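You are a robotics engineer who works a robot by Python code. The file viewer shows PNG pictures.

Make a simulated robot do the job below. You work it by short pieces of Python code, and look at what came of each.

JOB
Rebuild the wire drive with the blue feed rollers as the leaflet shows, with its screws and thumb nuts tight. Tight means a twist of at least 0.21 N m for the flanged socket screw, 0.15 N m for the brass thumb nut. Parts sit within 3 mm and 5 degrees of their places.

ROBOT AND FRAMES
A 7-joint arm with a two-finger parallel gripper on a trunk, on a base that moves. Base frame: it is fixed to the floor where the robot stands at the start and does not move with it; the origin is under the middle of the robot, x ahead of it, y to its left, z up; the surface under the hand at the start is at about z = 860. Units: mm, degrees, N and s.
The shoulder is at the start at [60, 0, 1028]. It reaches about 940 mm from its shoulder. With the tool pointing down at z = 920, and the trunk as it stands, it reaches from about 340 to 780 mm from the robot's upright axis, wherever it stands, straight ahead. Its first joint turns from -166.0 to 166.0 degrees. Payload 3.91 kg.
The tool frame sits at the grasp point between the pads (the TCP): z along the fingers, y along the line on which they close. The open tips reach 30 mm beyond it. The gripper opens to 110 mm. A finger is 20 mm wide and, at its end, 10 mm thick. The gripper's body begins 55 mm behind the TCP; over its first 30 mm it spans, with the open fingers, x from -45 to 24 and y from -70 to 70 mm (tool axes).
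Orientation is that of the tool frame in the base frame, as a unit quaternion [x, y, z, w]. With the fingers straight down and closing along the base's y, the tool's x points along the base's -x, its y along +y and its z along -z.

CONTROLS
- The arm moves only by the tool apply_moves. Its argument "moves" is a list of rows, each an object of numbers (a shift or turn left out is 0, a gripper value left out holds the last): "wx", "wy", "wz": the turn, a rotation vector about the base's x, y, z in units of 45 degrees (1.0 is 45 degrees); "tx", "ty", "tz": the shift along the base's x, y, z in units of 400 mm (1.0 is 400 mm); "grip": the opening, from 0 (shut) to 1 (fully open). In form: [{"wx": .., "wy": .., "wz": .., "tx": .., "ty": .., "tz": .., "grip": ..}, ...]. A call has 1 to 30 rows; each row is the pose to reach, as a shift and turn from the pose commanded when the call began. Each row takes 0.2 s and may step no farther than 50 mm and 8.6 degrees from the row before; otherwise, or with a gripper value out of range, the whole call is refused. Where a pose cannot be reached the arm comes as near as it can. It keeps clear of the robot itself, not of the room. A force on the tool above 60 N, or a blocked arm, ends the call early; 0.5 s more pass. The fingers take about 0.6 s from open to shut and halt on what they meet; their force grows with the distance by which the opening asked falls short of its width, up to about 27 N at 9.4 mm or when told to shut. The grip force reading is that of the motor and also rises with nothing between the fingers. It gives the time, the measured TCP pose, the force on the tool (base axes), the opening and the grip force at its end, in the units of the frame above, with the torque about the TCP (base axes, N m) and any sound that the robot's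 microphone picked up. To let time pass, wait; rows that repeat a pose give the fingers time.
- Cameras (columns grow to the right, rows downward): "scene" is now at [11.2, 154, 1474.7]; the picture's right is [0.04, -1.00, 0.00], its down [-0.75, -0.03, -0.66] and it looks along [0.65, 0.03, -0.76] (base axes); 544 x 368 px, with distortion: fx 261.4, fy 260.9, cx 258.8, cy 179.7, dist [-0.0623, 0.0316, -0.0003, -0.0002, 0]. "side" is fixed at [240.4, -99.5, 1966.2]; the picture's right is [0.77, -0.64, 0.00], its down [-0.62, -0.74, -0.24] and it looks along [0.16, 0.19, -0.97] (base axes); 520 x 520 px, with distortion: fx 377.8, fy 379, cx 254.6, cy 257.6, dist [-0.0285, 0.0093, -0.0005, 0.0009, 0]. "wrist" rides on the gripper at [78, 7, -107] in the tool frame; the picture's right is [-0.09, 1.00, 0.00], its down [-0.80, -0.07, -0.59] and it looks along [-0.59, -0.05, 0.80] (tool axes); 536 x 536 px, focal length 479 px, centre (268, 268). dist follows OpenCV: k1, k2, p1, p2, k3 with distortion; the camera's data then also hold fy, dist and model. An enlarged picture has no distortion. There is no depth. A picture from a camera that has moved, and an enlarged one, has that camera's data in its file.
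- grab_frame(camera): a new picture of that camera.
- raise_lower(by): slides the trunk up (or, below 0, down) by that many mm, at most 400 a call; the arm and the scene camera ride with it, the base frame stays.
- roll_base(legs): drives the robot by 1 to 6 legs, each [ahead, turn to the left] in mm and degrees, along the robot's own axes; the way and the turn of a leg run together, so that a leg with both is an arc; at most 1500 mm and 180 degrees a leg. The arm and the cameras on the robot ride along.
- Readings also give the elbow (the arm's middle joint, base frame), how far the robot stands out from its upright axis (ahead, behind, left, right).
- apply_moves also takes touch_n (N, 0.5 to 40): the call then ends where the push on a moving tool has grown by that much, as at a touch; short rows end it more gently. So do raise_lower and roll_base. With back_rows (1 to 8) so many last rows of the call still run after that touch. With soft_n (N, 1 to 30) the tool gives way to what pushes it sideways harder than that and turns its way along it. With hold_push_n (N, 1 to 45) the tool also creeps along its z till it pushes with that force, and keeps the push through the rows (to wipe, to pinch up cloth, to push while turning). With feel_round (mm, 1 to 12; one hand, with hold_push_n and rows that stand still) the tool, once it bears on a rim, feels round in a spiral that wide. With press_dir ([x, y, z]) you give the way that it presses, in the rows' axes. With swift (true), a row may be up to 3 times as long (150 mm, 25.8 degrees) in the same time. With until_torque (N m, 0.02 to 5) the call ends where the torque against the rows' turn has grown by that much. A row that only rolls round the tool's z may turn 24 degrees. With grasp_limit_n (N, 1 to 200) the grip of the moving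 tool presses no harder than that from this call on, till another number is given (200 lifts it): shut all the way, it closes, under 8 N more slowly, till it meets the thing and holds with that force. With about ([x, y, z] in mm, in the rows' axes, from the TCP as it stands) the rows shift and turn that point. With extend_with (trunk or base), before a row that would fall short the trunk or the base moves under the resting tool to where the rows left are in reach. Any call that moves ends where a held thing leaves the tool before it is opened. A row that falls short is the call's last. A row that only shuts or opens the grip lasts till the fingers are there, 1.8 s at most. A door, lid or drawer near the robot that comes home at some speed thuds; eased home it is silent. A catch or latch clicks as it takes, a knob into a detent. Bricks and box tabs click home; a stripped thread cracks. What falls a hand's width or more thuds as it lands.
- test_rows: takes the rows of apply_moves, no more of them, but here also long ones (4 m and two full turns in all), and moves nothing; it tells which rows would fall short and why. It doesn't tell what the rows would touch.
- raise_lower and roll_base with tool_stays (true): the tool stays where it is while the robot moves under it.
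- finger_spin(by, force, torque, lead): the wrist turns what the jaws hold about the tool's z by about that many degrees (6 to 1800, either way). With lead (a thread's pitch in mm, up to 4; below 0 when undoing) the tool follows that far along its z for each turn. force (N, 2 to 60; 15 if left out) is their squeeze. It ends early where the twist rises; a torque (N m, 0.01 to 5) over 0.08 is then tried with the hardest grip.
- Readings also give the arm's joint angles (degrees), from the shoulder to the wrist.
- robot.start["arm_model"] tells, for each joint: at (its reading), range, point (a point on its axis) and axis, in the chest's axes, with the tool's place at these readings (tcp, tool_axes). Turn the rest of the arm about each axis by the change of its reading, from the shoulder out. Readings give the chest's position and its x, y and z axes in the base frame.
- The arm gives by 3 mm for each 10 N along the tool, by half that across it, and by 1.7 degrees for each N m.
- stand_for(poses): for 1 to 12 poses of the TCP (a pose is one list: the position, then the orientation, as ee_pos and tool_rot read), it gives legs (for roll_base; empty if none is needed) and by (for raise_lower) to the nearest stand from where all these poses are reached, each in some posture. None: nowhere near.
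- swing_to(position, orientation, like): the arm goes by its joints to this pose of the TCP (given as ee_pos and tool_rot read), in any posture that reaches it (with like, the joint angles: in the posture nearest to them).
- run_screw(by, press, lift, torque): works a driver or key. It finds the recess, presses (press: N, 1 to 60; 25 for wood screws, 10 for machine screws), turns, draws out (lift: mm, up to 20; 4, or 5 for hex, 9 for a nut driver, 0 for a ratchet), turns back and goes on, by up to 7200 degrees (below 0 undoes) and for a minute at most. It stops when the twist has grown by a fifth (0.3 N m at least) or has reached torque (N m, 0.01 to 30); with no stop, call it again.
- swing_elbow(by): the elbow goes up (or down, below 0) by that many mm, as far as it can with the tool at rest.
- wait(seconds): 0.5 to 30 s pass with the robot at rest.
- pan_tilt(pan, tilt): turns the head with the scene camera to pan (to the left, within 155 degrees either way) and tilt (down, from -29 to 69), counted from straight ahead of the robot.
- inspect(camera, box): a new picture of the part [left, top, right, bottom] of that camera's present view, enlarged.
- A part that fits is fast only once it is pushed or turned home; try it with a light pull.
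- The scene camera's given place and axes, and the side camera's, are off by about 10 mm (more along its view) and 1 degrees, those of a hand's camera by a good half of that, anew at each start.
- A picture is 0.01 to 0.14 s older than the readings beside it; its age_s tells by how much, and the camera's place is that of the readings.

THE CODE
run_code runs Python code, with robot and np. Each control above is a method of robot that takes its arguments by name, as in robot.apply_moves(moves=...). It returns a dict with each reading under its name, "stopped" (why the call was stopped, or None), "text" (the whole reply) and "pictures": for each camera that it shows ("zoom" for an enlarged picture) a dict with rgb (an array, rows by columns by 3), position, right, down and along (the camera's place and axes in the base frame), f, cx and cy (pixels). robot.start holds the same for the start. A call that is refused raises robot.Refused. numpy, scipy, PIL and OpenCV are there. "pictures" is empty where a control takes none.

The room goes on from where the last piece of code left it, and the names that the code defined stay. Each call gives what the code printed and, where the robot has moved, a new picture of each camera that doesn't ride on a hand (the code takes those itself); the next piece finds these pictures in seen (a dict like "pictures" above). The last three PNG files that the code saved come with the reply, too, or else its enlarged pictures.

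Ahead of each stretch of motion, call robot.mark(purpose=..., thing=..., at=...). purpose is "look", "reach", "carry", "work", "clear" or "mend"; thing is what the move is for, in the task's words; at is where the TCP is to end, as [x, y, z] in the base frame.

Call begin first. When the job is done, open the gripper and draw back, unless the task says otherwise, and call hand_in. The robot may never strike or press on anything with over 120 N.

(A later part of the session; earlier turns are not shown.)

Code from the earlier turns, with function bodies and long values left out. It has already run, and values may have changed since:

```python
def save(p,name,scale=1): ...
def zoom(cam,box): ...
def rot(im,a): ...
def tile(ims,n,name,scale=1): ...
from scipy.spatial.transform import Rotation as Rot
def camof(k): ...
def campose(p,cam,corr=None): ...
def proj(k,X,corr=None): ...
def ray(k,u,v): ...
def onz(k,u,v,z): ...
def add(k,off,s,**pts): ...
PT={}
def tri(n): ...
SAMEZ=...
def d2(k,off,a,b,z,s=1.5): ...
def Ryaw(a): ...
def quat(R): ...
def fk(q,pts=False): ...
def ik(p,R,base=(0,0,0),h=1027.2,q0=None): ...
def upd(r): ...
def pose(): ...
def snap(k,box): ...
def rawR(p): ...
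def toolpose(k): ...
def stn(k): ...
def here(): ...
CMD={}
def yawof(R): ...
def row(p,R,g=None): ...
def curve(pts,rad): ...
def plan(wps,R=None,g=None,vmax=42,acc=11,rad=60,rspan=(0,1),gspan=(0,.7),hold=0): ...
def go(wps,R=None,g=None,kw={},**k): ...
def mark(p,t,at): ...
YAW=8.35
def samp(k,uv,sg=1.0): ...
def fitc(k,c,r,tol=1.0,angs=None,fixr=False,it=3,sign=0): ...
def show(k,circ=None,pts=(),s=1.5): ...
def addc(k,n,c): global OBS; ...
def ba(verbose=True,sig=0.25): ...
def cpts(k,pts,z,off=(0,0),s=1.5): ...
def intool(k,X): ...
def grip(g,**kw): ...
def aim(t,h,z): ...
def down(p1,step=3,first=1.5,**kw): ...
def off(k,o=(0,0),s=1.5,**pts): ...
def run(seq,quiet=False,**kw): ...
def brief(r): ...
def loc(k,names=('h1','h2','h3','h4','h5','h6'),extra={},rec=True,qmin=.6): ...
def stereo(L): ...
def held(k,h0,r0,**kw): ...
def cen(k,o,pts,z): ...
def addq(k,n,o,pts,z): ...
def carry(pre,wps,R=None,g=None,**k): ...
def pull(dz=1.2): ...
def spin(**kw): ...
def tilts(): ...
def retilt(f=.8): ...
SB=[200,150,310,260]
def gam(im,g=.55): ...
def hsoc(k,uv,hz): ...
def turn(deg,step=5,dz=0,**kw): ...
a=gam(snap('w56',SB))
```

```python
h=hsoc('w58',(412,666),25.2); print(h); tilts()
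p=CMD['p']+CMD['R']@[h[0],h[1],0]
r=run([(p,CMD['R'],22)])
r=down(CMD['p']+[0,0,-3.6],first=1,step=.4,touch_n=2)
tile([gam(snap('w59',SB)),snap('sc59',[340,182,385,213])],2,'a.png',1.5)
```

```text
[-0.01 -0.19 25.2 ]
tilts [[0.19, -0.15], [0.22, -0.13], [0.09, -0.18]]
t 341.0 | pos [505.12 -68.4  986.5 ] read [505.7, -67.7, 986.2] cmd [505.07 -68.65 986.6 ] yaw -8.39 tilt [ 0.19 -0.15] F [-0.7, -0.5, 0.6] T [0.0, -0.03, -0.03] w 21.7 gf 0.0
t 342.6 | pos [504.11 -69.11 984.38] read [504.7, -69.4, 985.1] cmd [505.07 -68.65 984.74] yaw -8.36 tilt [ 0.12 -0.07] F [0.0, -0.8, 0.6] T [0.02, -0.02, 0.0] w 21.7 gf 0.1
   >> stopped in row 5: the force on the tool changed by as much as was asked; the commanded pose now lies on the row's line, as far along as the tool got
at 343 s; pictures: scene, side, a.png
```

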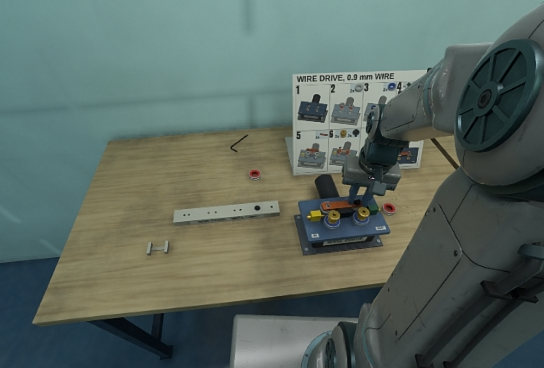

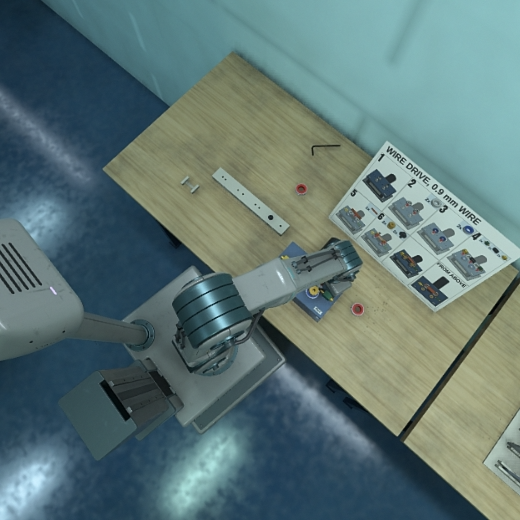

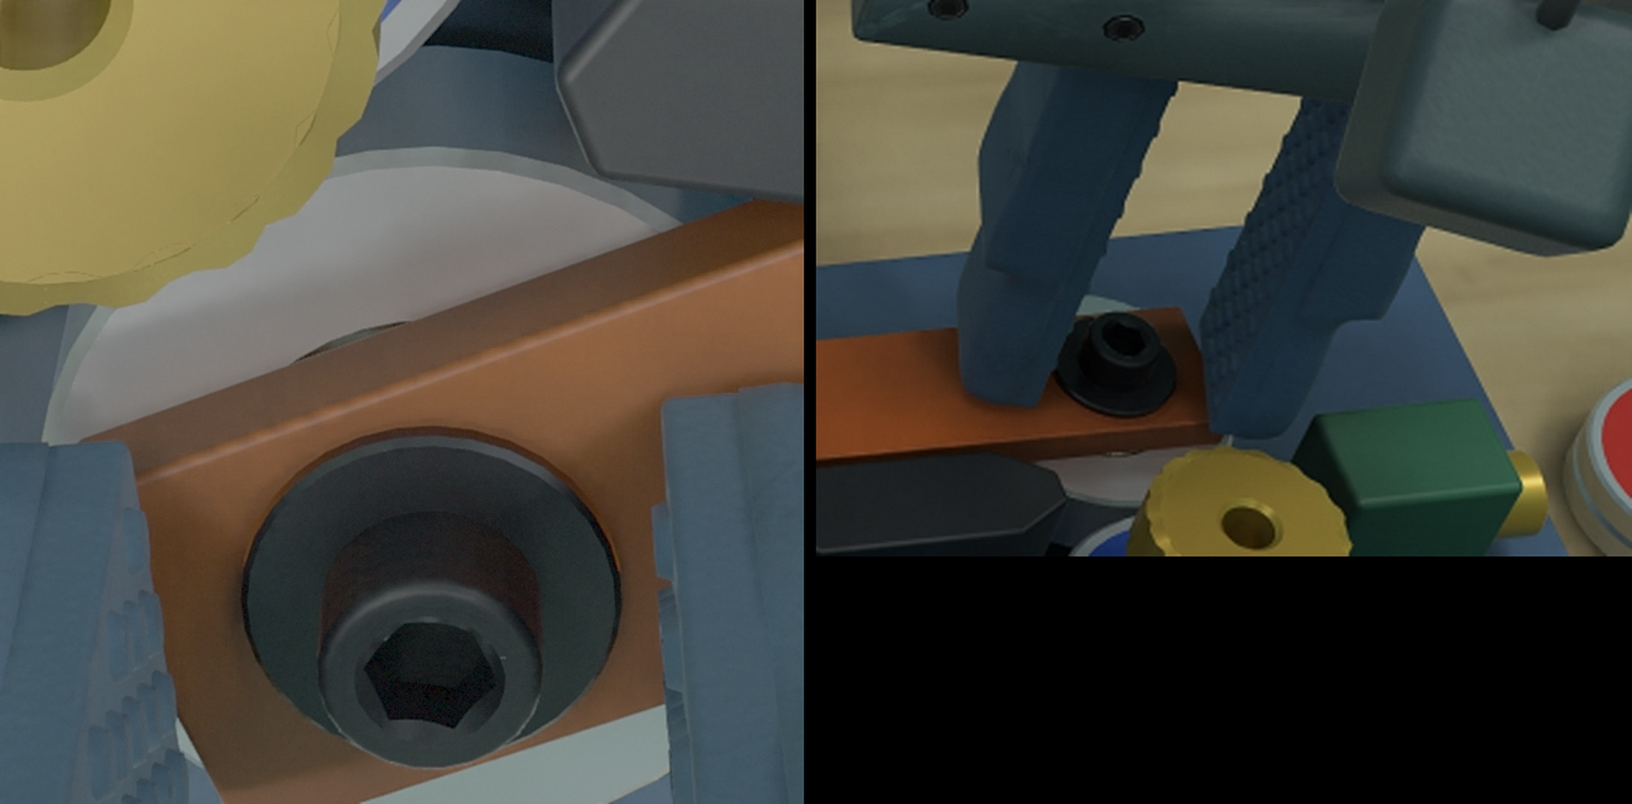

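```python
h=hsoc('w59',(430,676),23.2); print(h)
p=CMD['p']+CMD['R']@[h[0]*.8,h[1]*.8,0]
r=run([(p,CMD['R'],None),(p,CMD['R'],0)])
a=gam(snap('w60',SB)); save(a,'a.png',1.5)
assert r['width']>13
r=turn(-30,step=2,until_torque=0.27)
tile([a,gam(snap('w61',SB))],2,'a.png',1.5)
```

```text
[ 0.69  0.7  23.2 ]
t 343.3 | pos [505.15 -68.12 985.63] read [505.6, -68.5, 984.2] cmd [504.61 -68.02 984.74] yaw -8.31 tilt [ 0.14 -0.16] F [-0.4, -0.7, 1.5] T [-0.05, 0.01, 0.0] w 16.0 gf 27.6
t 346.6 | pos [504.63 -69.   985.71] read [504.7, -66.8, 984.9] cmd [504.61 -68.02 984.74] yaw -38.17 tilt [-0.03 -0.47] F [-0.7, -1.1, 0.4] T [-0.02, 0.05, -0.03] w 16.0 gf 27.0
at 347 s; pictures: scene, side, a.png
```

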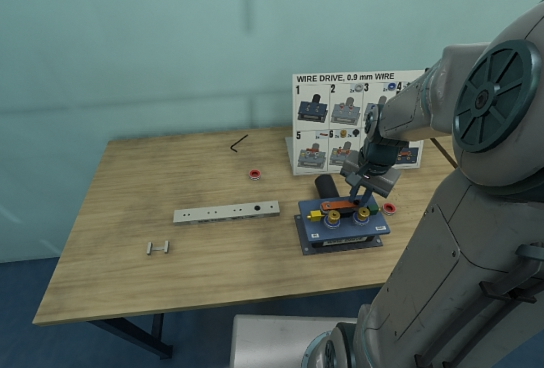

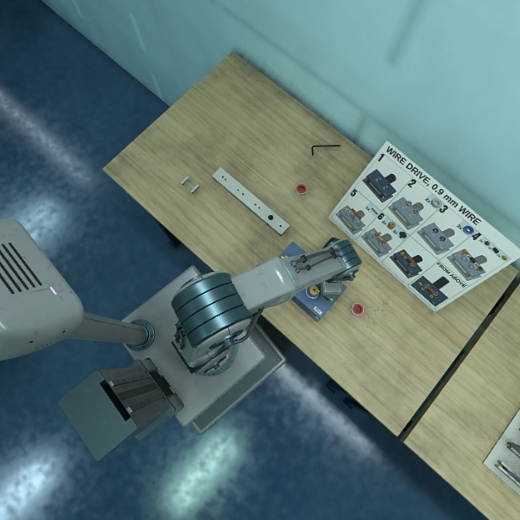

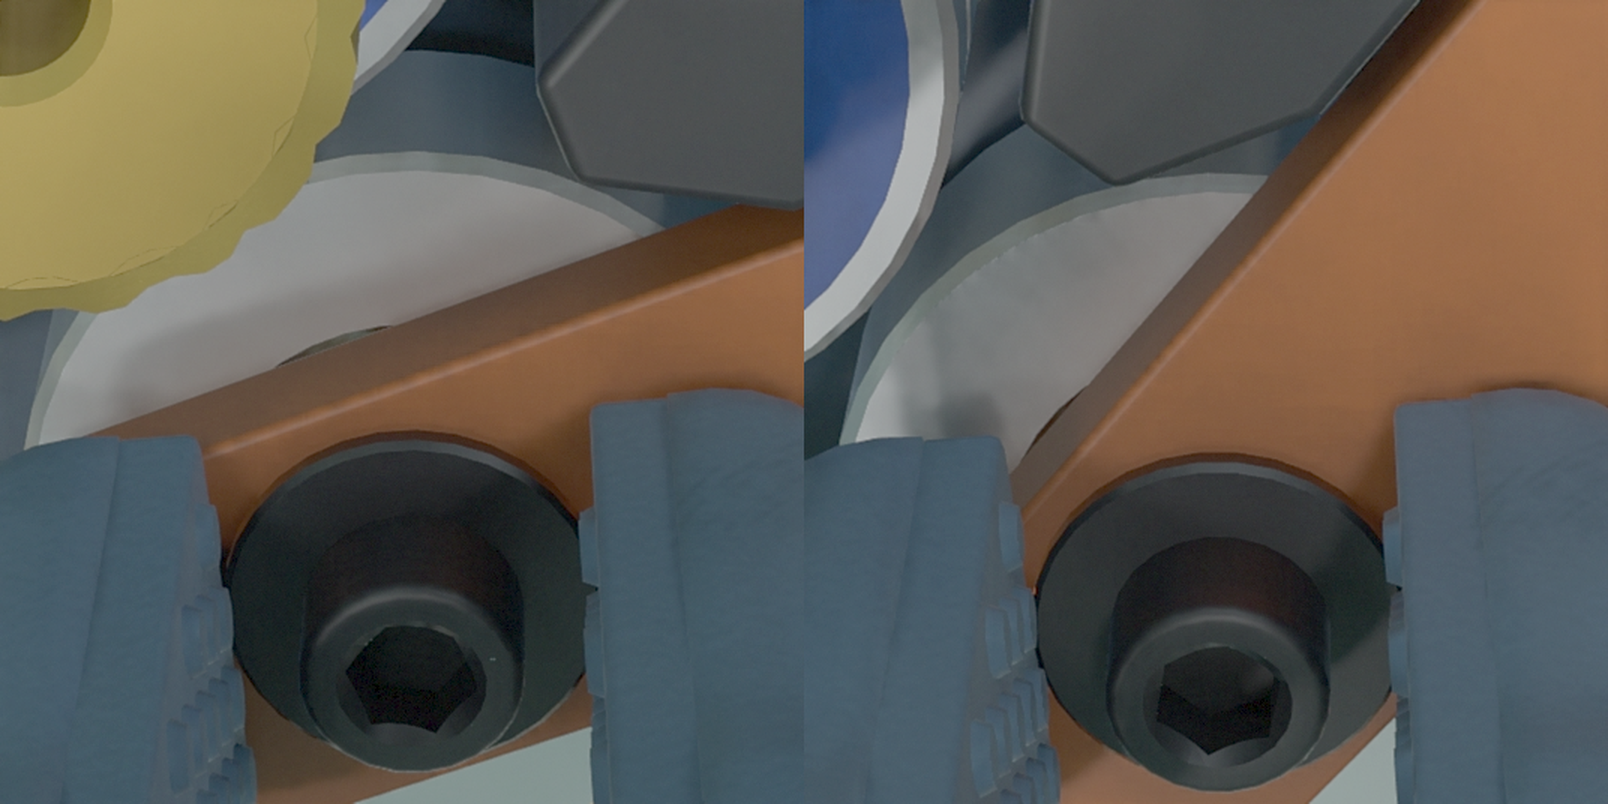

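```python
def hexang(k,uv,hz,save_=None):
    p,R=toolpose(k); c=p+R@hsoc(k,uv,hz)
    g=np.linspace(-5,5,400); X=c+np.stack(np.broadcast_arrays(-g[:,None],-g[None,:],0*g[:,None]),-1)
    im=samp(k,proj(k,X),.8); return gam(np.clip(im*1.6,0,255),.5)
tile([hexang('w58',(412,666),25.6),hexang('w59',(430,676),23.8),hexang('w60',(412,679),23.8),hexang('w61',(1218-804,699),23.8)],4,'a.png')
def hexv(k,pts,o=(0,0),z=962):
    P=np.array([onz(k,(u-o[0])/1.5,(v-o[1])/1.5,z) for u,v in pts]); D=np.diff(P,axis=0); print(k,np.degrees(np.arctan2(D[:,1],D[:,0]))%60,np.linalg.norm(D,axis=1))
hexv('w60',[(345,674),(372,724),(437,732),(478,683)]); hexv('w59',[(364,669),(390,718),(455,728),(497,680)]); hexv('w61',[(1163,665),(1157,721),(1210,754),(1272,730),(1279,675)],(804,0))
```

```text
w60 [ 9.98  8.33 11.72] [2.87 2.9  3.17]
w59 [ 9.73  6.17 10.54] [2.78 2.89 3.11]
w61 [10.55  9.66 12.1  10.72] [2.97 2.92 3.06 2.93]
at 347 s; pictures: a.png
```

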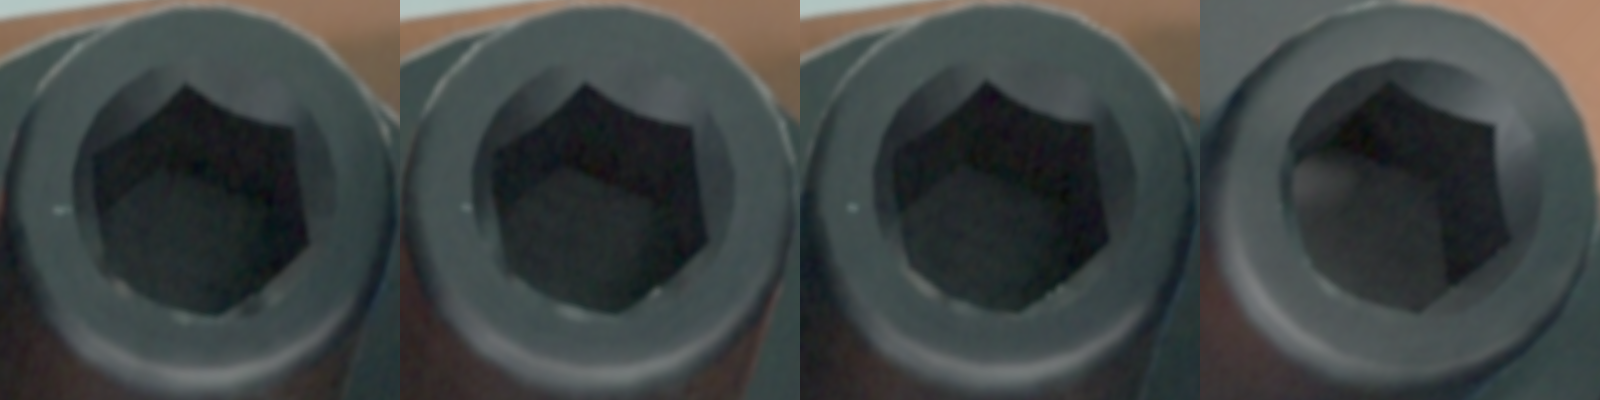

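```python
r=turn(-24,step=8,until_torque=0.22)
a=gam(snap('w62',SB)); save(a,'a.png',1.5)
```

```text
t 347.6 | pos [504.17 -68.35 985.27] read [504.8, -66.4, 984.9] cmd [504.61 -68.02 984.74] yaw -62.16 tilt [-0.21 -0.38] F [0.3, 0.8, 1.0] T [0.0, 0.01, -0.01] w 16.0 gf 26.9
at 348 s; pictures: scene, side, a.png
```

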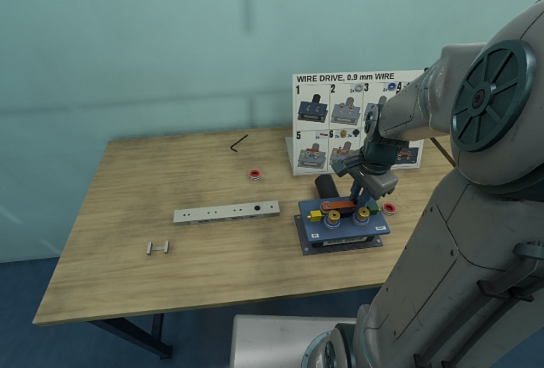

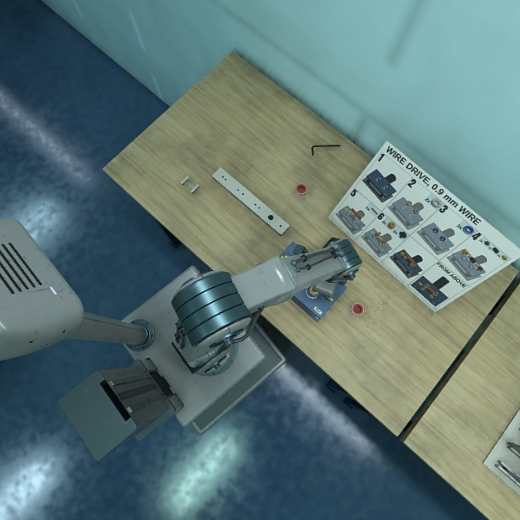

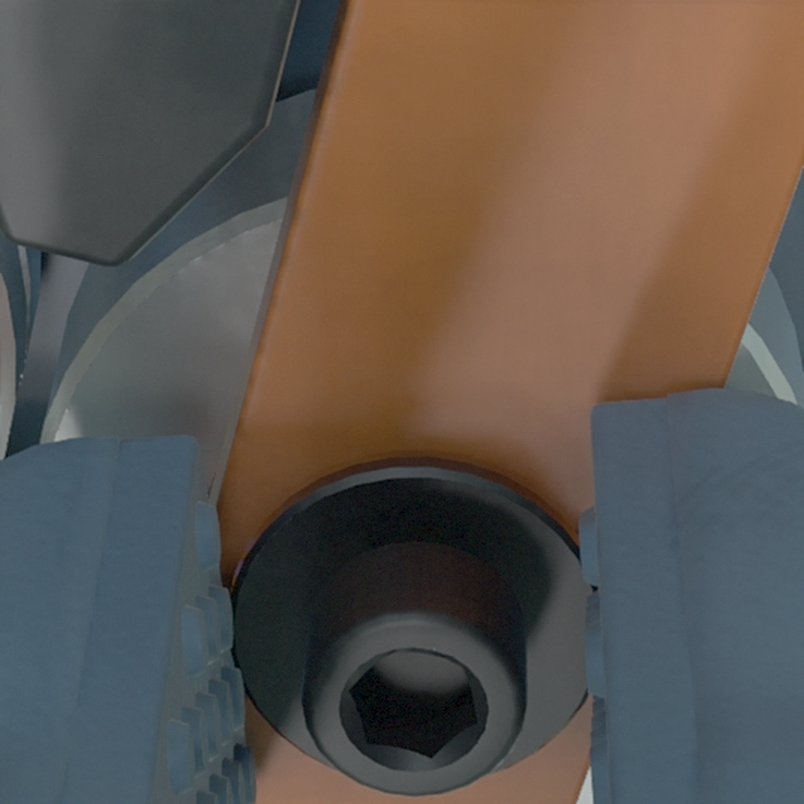

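```python
hexv('w62',[(350,691),(366,743),(431,757),(477,720)])
mark('clear','flanged socket screw',CMD['p']+[0,0,40])
r=run([(CMD['p']+[0,0,.5],CMD['R'],21)])
CMD['p']=(here()[0]+pose()[0])/2+[.7,0,0]
p=CMD['p']; t=PT['s1']; e=t+[.7,.3,0]
mark('reach','second flanged socket screw',[e[0],e[1],912.5])
go([[p[0],p[1],1050],[e[0],e[1],1025],[e[0],e[1],927]],Ryaw(YAW),None,rad=42,rspan=(.15,.85),hold=1)
tilts()
snap('w63',SB); snap('w63b',[40,60,400,420])
c,rr,q=fitc('w63',t+[0,0,-6.3],8.5,2.2,it=6,sign=1); print(c,rr,q,intool('w63',c))
tile([gam(show('w63')),show('w63b',pts=[PT['rFR'],PT['rBR'],PT['s1']])],2,'a.png')
```

```text
w62 [6.08 8.39 7.08] [2.83 2.97 2.85]
t 348.1 | pos [503.91 -68.18 985.16] read [504.8, -66.9, 984.9] cmd [504.61 -68.02 985.24] yaw -62.28 tilt [ 0.06 -0.26] F [0.0, -0.5, 1.4] T [0.01, -0.03, 0.01] w 20.5 gf 0.0
t 351.6 | pos [534.09 178.05 927.49] read [534.9, 179.9, 926.1] cmd [535.12 179.63 927.  ] yaw 8.72 tilt [0.14 0.01] F [-0.1, 0.0, 0.2] T [0.06, -0.01, 0.05] w 20.7 gf 0.2
tilts [[0.14, 0.01], [0.11, 0.12], [0.12, 0.03]]
[534.28 178.21 881.61] 8.71 0.76 [-0.1   0.14 45.89]
at 352 s; pictures: scene, side, a.png
```

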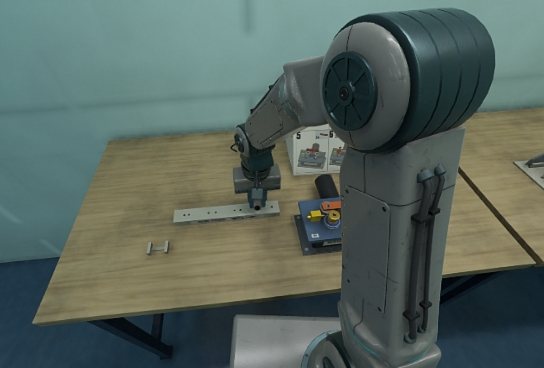

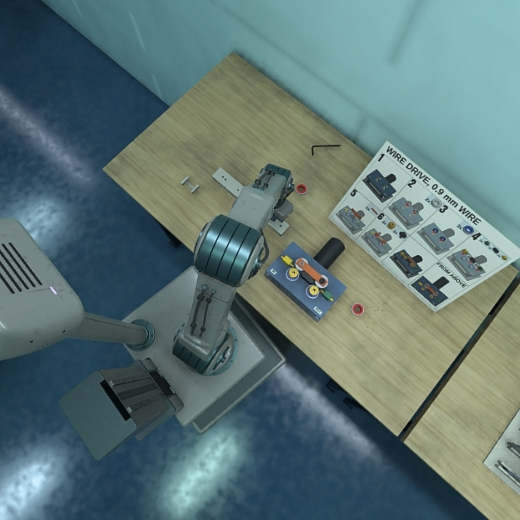

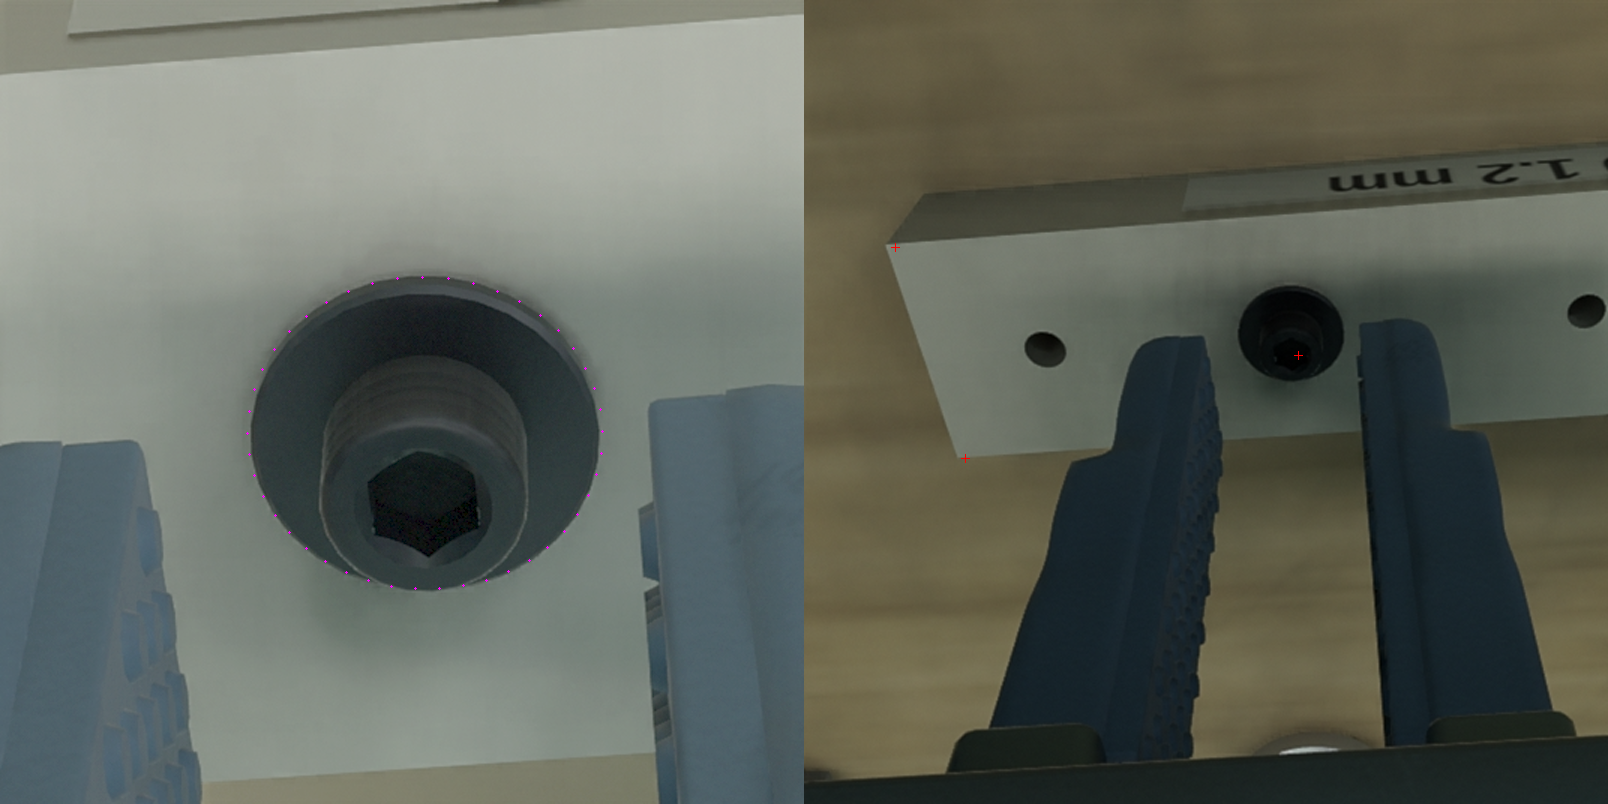

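```python
add('w63b',(804,0),1.5,rFR=(886,244),rBR=(958,458),rs2=(1045.5,349.5),rg2=(1586,311.5)); add('w63',(0,0),1.5,s1=(424,503)); SAMEZ[1].append('rs2'); PT['rs2']=PT['s2']-[0,0,7.2]
p=CMD['p']+Ryaw(YAW)@[.1,.2,0]+[0,0,-14.1]
go([p],acc=5,hold=1)
r=grip(0); snap('w64',SB); save(gam(show('w64')),'a.png'); assert 7<r['width']<10
t=PT['pBL']; p=CMD['p']; e=t+[.6,.3,0]
mark('carry','second flanged socket screw',[e[0],e[1],991])
r=carry([3,8],[[p[0],p[1],1050],[e[0],e[1],1055],[e[0],e[1],1008]],rad=42,hold=1); tilts()
snap('w65',SB); snap('w65b',[0,0,536,536])
tile([gam(show('w65',pts=[PT['pBL']])),show('w65b',pts=[PT[n] for n in ('pBL','cBL','rFR')])],2,'a.png')
```

```text
t 352.7 | pos [535.18 179.67 912.89] read [534.2, 179.8, 912.4] cmd [534.99 179.81 912.9 ] yaw 8.72 tilt [0.13 0.03] F [0.1, 0.9, -0.7] T [0.02, -0.02, 0.02] w 20.7 gf 0.0
t 353.3 | pos [535.18 179.71 912.99] read [534.2, 179.8, 912.5] cmd [534.99 179.81 912.9 ] yaw 8.71 tilt [0.14 0.  ] F [-0.3, -0.2, 0.4] T [-0.04, 0.01, 0.0] w 8.4 gf 26.9
   >> mean force: [0.07, 0.12, 0.25]
t 356.5 | pos [ 494.45    1.33 1008.94] read [492.9, 3.1, 1008.4] cmd [ 494.41    2.9  1008.  ] yaw 8.79 tilt [0.18 0.01] F [0.6, 0.2, 0.4] T [0.02, 0.02, 0.03] w 8.4 gf 27.1
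tilts [[0.18, 0.01], [0.22, 0.13], [0.1, -0.01]]
at 357 s; pictures: scene, side, a.png
```

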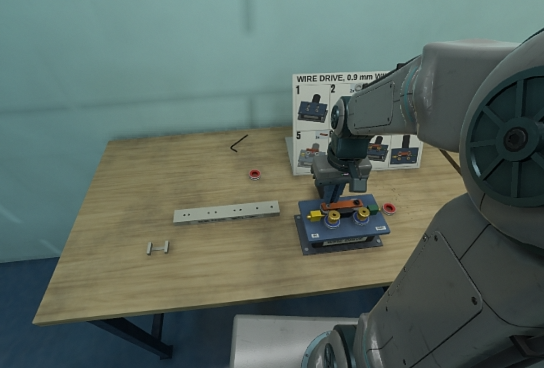

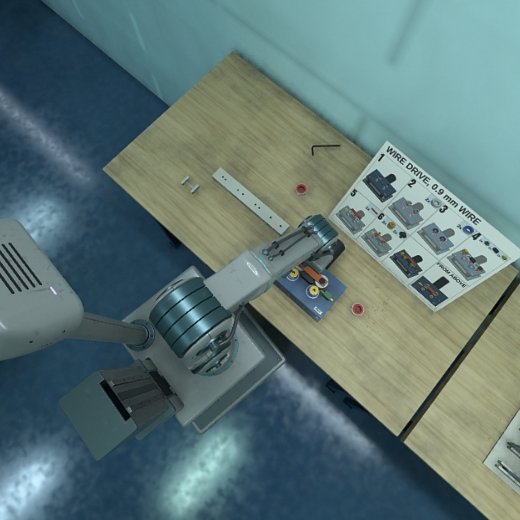

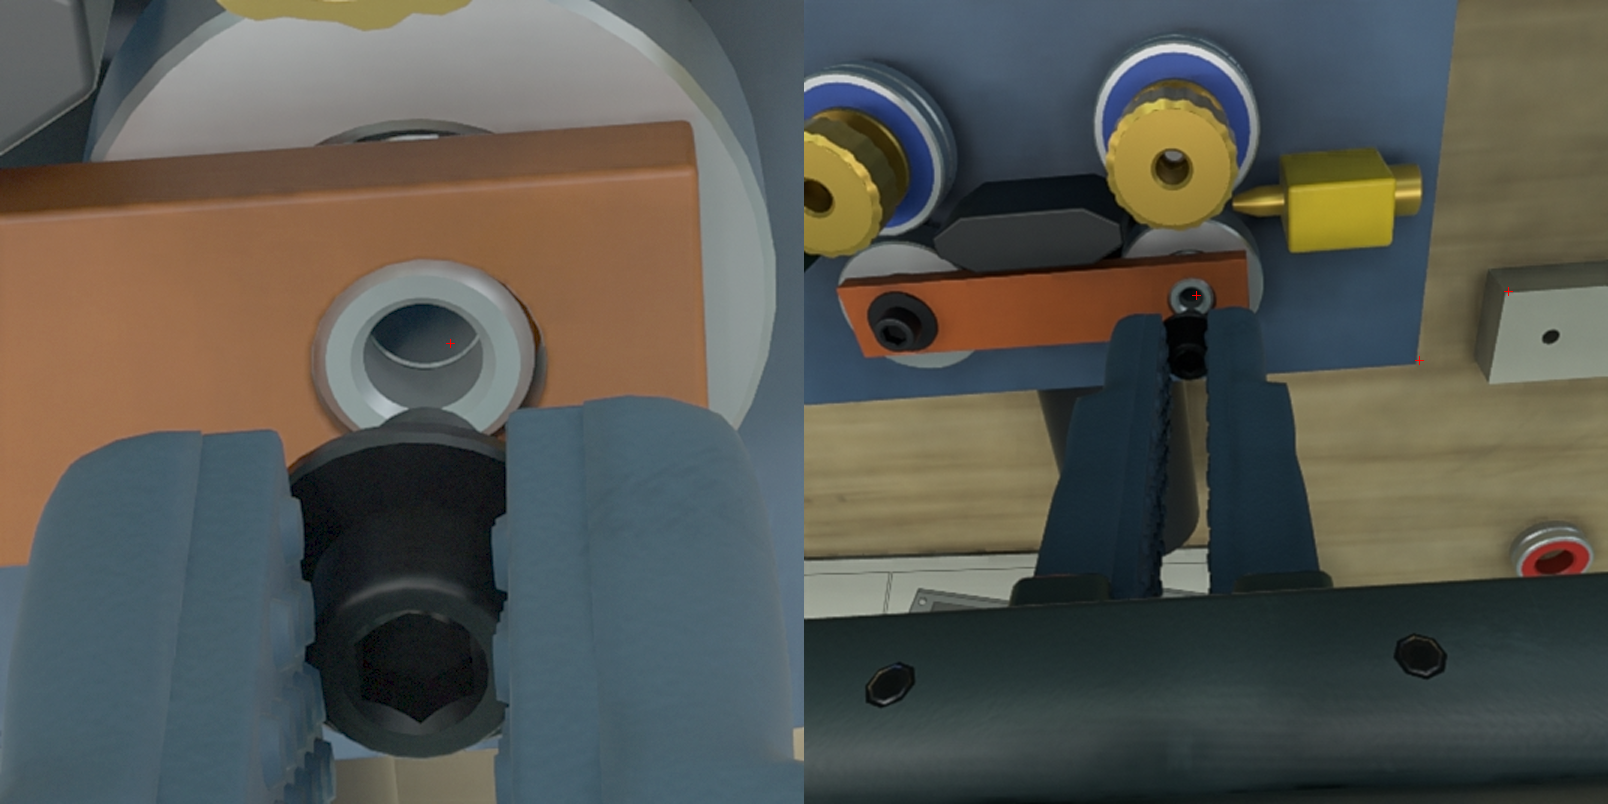

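```python
c,rr,q=fitc('w65',onz('w65',424/1.5,359/1.5,PT['pBL'][2]),4.9,.4,angs=np.arange(50,315,4)); print(c,rr,q)
d=loc('w65b',names=(),extra=dict(pBL=proj('w65b',c)*1.5,cBL=(1417-804,364),rFR=(1507-804,293),rBR=(1490-804,384),rs2=(1551-804,337)))
p,R=toolpose('w65'); h=hsoc('w65',(418,668),25.2); X=p+d+R@[h[0],0,44.3]; T=onz('w65',*proj('w65',c),PT['pBL'][2]-d[2])+d; err=T-X; print(h,'err',err,'true z',p[2]+d[2])
assert np.abs(err[:2]).max()<2.5
r=down(CMD['p']+[err[0]+.05,err[1],-21.5],first=3,step=2.2,touch_n=3)
a=gam(snap('w66',SB)); save(a,'a.png',1.5)
assert CMD['p'][2]<993.5
mark('work','second flanged socket screw',CMD['p']+[0,0,-5])
r=spin(by=1800,lead=1.0,torque=0.11,force=22)
if not r['stopped']: r=spin(by=240,lead=1.0,torque=0.11,force=27)
tile([a,gam(snap('w67',SB)),snap('sc67',[312,185,357,216]),snap('sc67k',[215,127,265,161])],2,'a.png',1.5)
```

```text
[495.03   1.28 954.72] 4.96 0.84
true-read [-0.4   0.98 -1.11] rms 0.6318135853904366
[-0.14  0.06 25.2 ] err [-0.29 -0.09 -8.82] true z 1007.835348686846
t 358.9 | pos [493.73   2.   992.22] read [492.7, 2.9, 991.5] cmd [494.17   2.81 991.88] yaw 8.74 tilt [ 0.16 -0.03] F [-0.4, 0.0, 1.0] T [0.02, -0.04, -0.02] w 8.4 gf 27.2
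   >> stopped in row 9: the force on the tool changed by as much as was asked; the commanded pose now lies on the row's line, as far along as the tool got
t 419.1 | pos [493.51   3.5  989.67] read [494.3, 4.5, 989.5] cmd [494.17   2.81 989.58] yaw -152.77 tilt [ 0.35 -0.22] F [-0.6, -0.5, 0.2] T [0.0, -0.01, -0.02] w 16.2 gf 0.0
   >> mean force: [-0.25, -0.17, 0.06]
   >> fingers rolled: 1780.0
   >> strokes: 11
[-5.9, 2.9, -5.4, 130.3, 0.1, 46.5, 153.2]
t 428.9 | pos [495.75   3.58 988.85] read [494.5, 4.6, 989.4] cmd [494.17   2.81 989.13] yaw 3.37 tilt [-0.11 -0.23] F [-0.3, 0.1, -0.5] T [0.0, -0.02, 0.01] w 14.6 gf 0.1
   >> mean force: [-0.26, -0.25, 0.01]
   >> fingers rolled: 16.0
   >> strokes: 2
   >> stopped: the twist at the wrist rose to the torque asked for
[-0.1, 3.1, 0.5, 129.9, -0.4, 47.1, -2.4]
at 429 s; pictures: scene, side, a.png
```

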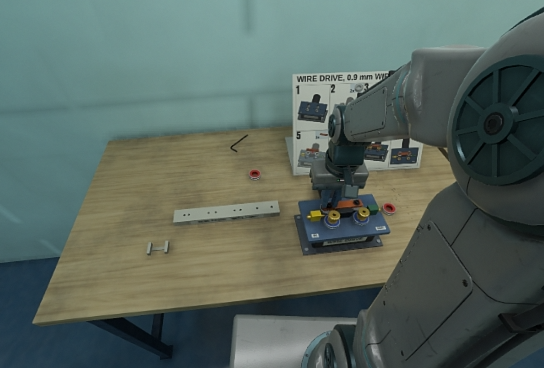

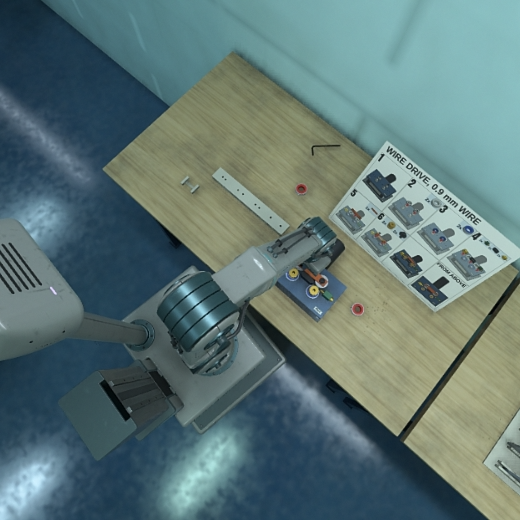

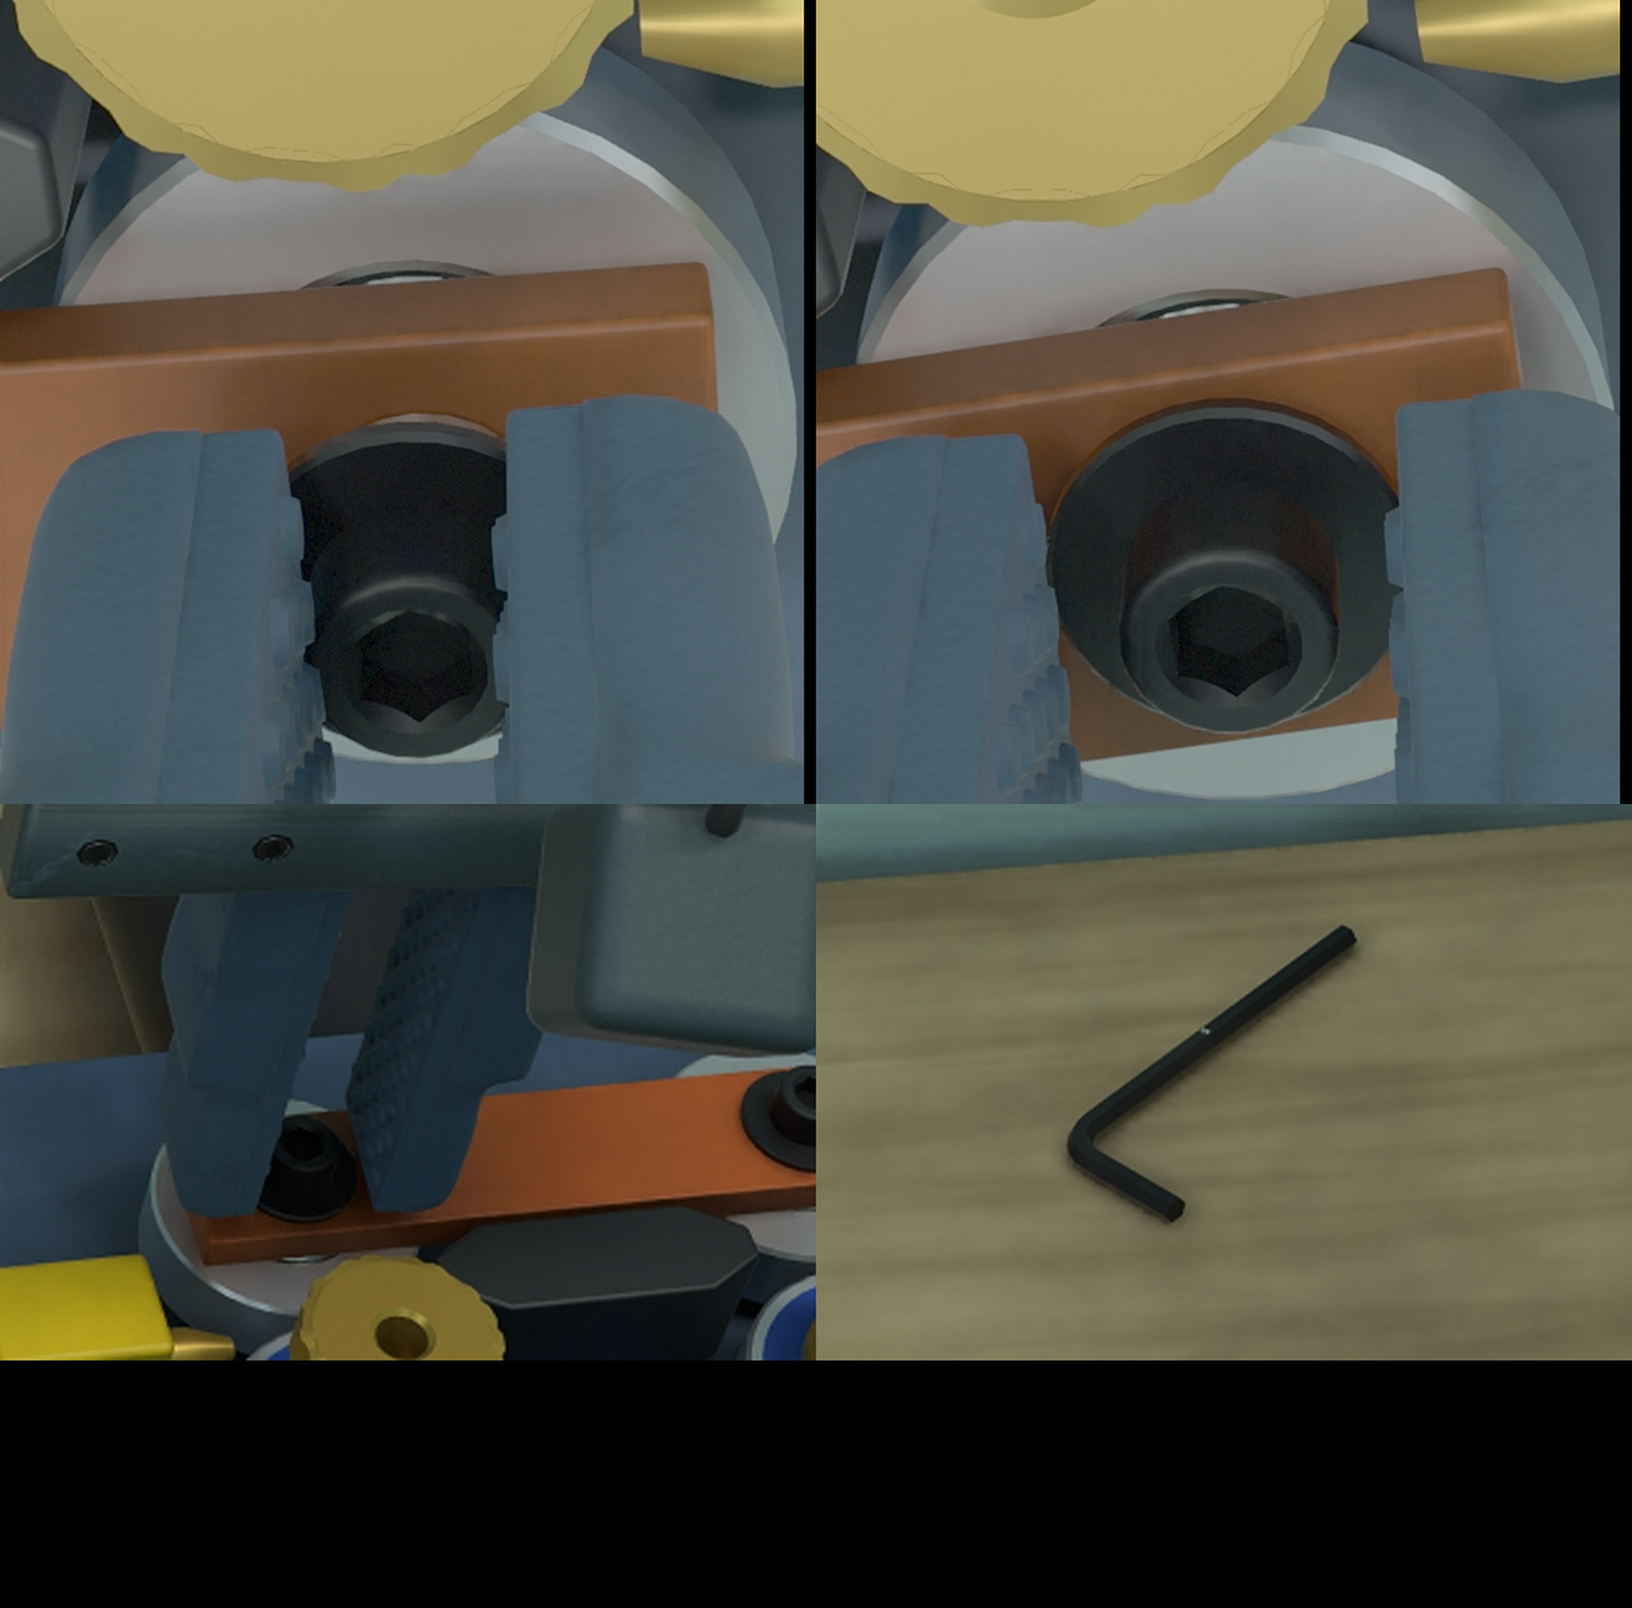

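```python
hexv('w67',[(1169,618),(1178,676),(1238,696),(1288,659),(1281,603)],(816,0))
snap('si67k',[305,132,345,172]); snap('sc67k2',[225,131,255,153])
save(show('si67k',s=2),'a.png'); save(gam(show('sc67k2',s=2)),'b.png')
for n,uv in (('T',(1349,933)),('S',(1177,1211)),('Bend',(1080,1142))): print(n,onz('sc67k',(uv[0]-816)/1.5,(uv[1]-804)/1.5,862.7))
print('wall',onz('sc67k',0,(882-804)/1.5,860),onz('sc67k',544,(820-804)/1.5,860))
print('leaflet top left',stereo([('sc_all',(591/2,11/2),0),('si3all',((1482-816)/1.5,(909-804)/1.5),0)]), onz('w1',305/1.5,561/1.5,860))
def Rh(phi):
    z=np.array([np.cos(np.radians(phi)),np.sin(np.radians(phi)),0]);x=np.array([0,0,1.]);return np.stack([x,np.cross(z,x),z],1)
tip=np.array([-82,14.5,27.5])
for phi in (-82,-97,98,85,38,25,-22,-37):
    for n in ('pBL','pBR'):
        p=PT[n]+[0,0,5]-Rh(phi)@tip; out=[]
        for q0 in ([-30,20,0,120,90,90,0],[-30,20,0,120,-90,-90,0],[30,20,0,120,-90,90,0],[30,20,0,120,90,-90,0]):
            q,e=ik(p,Rh(phi),(95.2,0,0),1026.5,q0)
            if e<.5: out.append(q.round(0).astype(int).tolist())
        print(phi,n,out)
print(ik([797,263,891],Ryaw(-38),(95.2,0,0),1026.5))
```

```text
w67 [4.71 6.74 9.71 4.34] [3.08 2.89 3.01 2.95]
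T [877.98 229.64 862.7 ]
S [783.74 260.26 862.7 ]
Bend [805.29 283.41 862.7 ]
wall [897.26 355.3  860.  ] [924.63 166.07 860.  ]
leaflet top left (array([ 826.01,   88.  , 1125.31]), np.float64(0.1318257462802279)) [871.9   89.96 860.  ]
-82 pBL [[-37, 29, -1, 126, -64, 101, -23], [-34, 29, 2, 126, -64, 102, -22], [-35, 29, 1, 126, 116, -102, 158]]
-82 pBR [[-27, 26, -1, 132, -73, 96, -21], [-25, 26, 2, 132, -73, 98, -21], [-25, 26, 1, 132, 107, -97, 159]]
-97 pBL [[-32, 33, -1, 117, -56, 108, -25], [-30, 33, 2, 117, -56, 109, -24], [-31, 33, 0, 117, 124, -108, 156]]
-97 pBR [[-23, 31, -1, 121, -63, 103, -25], [-21, 31, 2, 121, -64, 104, -24], [-22, 31, 0, 121, 116, -103, 155]]
98 pBL [[31, 31, -2, 121, 53, 109, 21], [33, 31, 0, 121, -127, -108, -158], [33, 31, 1, 121, 53, 108, 22]]
98 pBR [[38, 36, -2, 111, 48, 115, 23], [39, 35, 0, 111, -132, -114, -156], [40, 35, 1, 111, 48, 114, 24]]
85 pBL [[35, 27, -2, 130, 61, 103, 20], [36, 27, -1, 130, -120, -102, -160], [37, 27, 0, 130, 60, 102, 20]]
85 pBR [[42, 32, -2, 119, 55, 108, 23], [43, 32, -1, 119, -125, -108, -157], [44, 32, 0, 119, 55, 107, 23]]
38 pBL []
38 pBR []
25 pBL []
25 pBR []
-22 pBL []
-22 pBR []
-37 pBL []
-37 pBR []
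(array([-22.47,  61.15,  -0.44,  48.29,   0.4 ,  70.56,  60.12]), np.float64(0.00018363162379031984))
at 429 s; pictures: a.png, b.png
```

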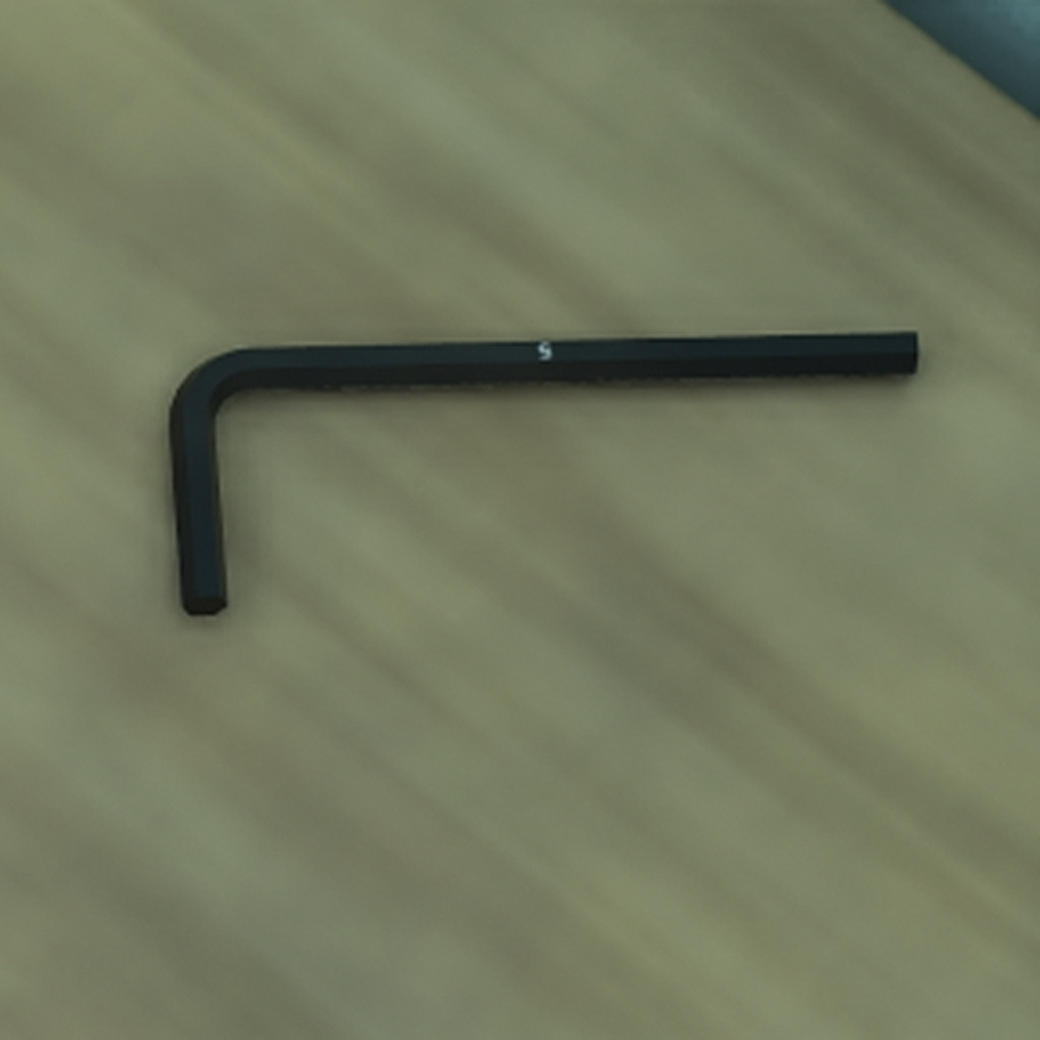

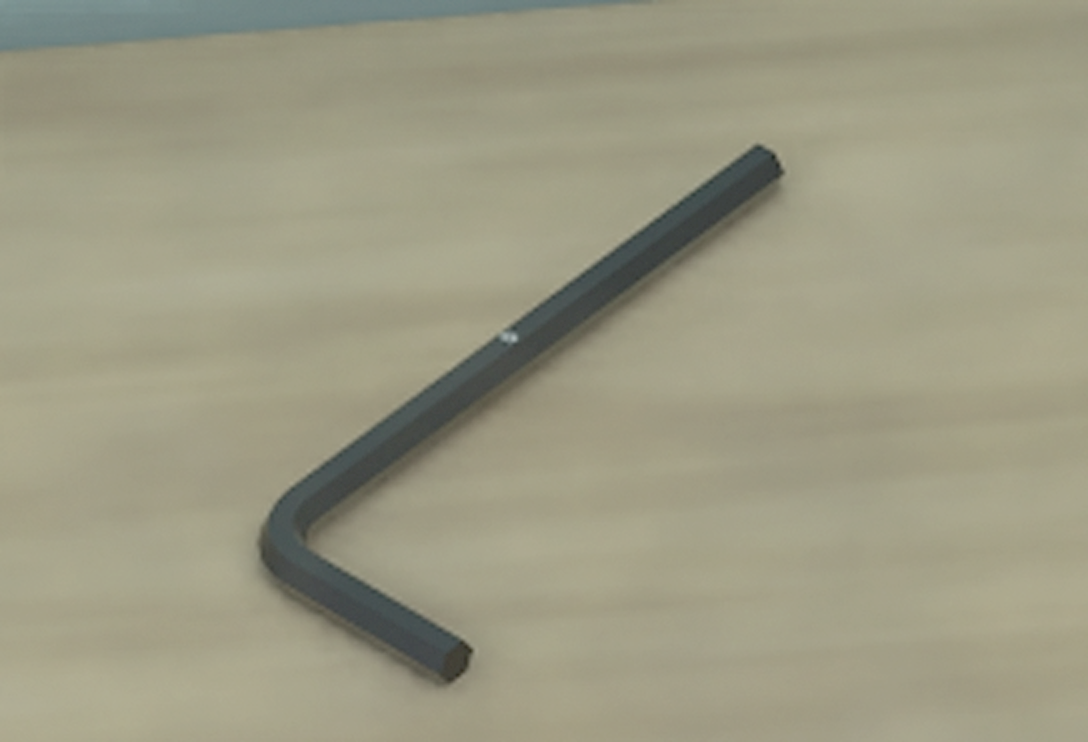

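```python
K=[onz('si67k',u/2,v/2,865) for u,v in [(917,342),(280,358),(204,593),(194,450)]]
u=K[0]-K[1];u/=np.linalg.norm(u); ky=np.degrees(np.arctan2(u[1],u[0])); Cn=K[0]+u*((K[2]-K[0])@u)
print(K,ky,Cn,'long',np.linalg.norm(K[0]-Cn),'short',np.linalg.norm(K[2]-Cn))
Ls=np.linalg.norm(K[2]-Cn); Rk=Ryaw(ky); KG=Cn-Rk@[6.3,(Ls-2.9)/2,0]; print(KG)
KEY0=dict(tip=K[0].copy(),corner=Cn.copy(),short=K[2].copy())
retilt(.8); CMD['p']=(here()[0]+pose()[0])/2+[.5,0,0]
p=CMD['p']; e=KG+[.8,0,0]
mark('reach','hex key',[e[0],e[1],890])
seq=plan([[p[0],p[1],1045],[640,220,1020],[e[0],e[1],985],[e[0],e[1],908]],Rk,50,rad=42,rspan=(.12,.85),gspan=(.15,1),hold=1)
tr=robot.test_rows(moves=[row(*s) for s in seq])['text']; print(tr); assert 'every row' in tr
run(seq); tilts()
snap('w68',[150,130,370,350]); snap('w68b',[120,130,420,430])
tile([gam(show('w68',pts=K)),gam(show('w68b',pts=K))],2,'a.png')
```

```text
[array([876.29, 230.09, 865.  ]), array([812.75, 279.61, 865.  ]), array([783.45, 261.16, 865.  ]), array([795.77, 276.86, 865.  ])] -37.92748618460487 [803.46 286.84 865.  ] long 92.33098153071671 short 32.56092259800956
[799.31 271.27 865.  ]
tilts [[-0.11, -0.23], [-0.22, -0.35], [-0.1, -0.27]]
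[-0.11 -0.23]
every row is in reach
t 432.6 | pos [798.25 269.38 907.34] read [799.5, 270.2, 907.1] cmd [800.11 271.27 908.  ] yaw -37.86 tilt [-0.02 -0.28] F [0.2, -0.6, 0.0] T [0.0, -0.03, 0.02] w 49.7 gf 0.0
tilts [[-0.02, -0.28], [-0.11, -0.33], [0.01, -0.26]]
at 433 s; pictures: scene, side, a.png
```

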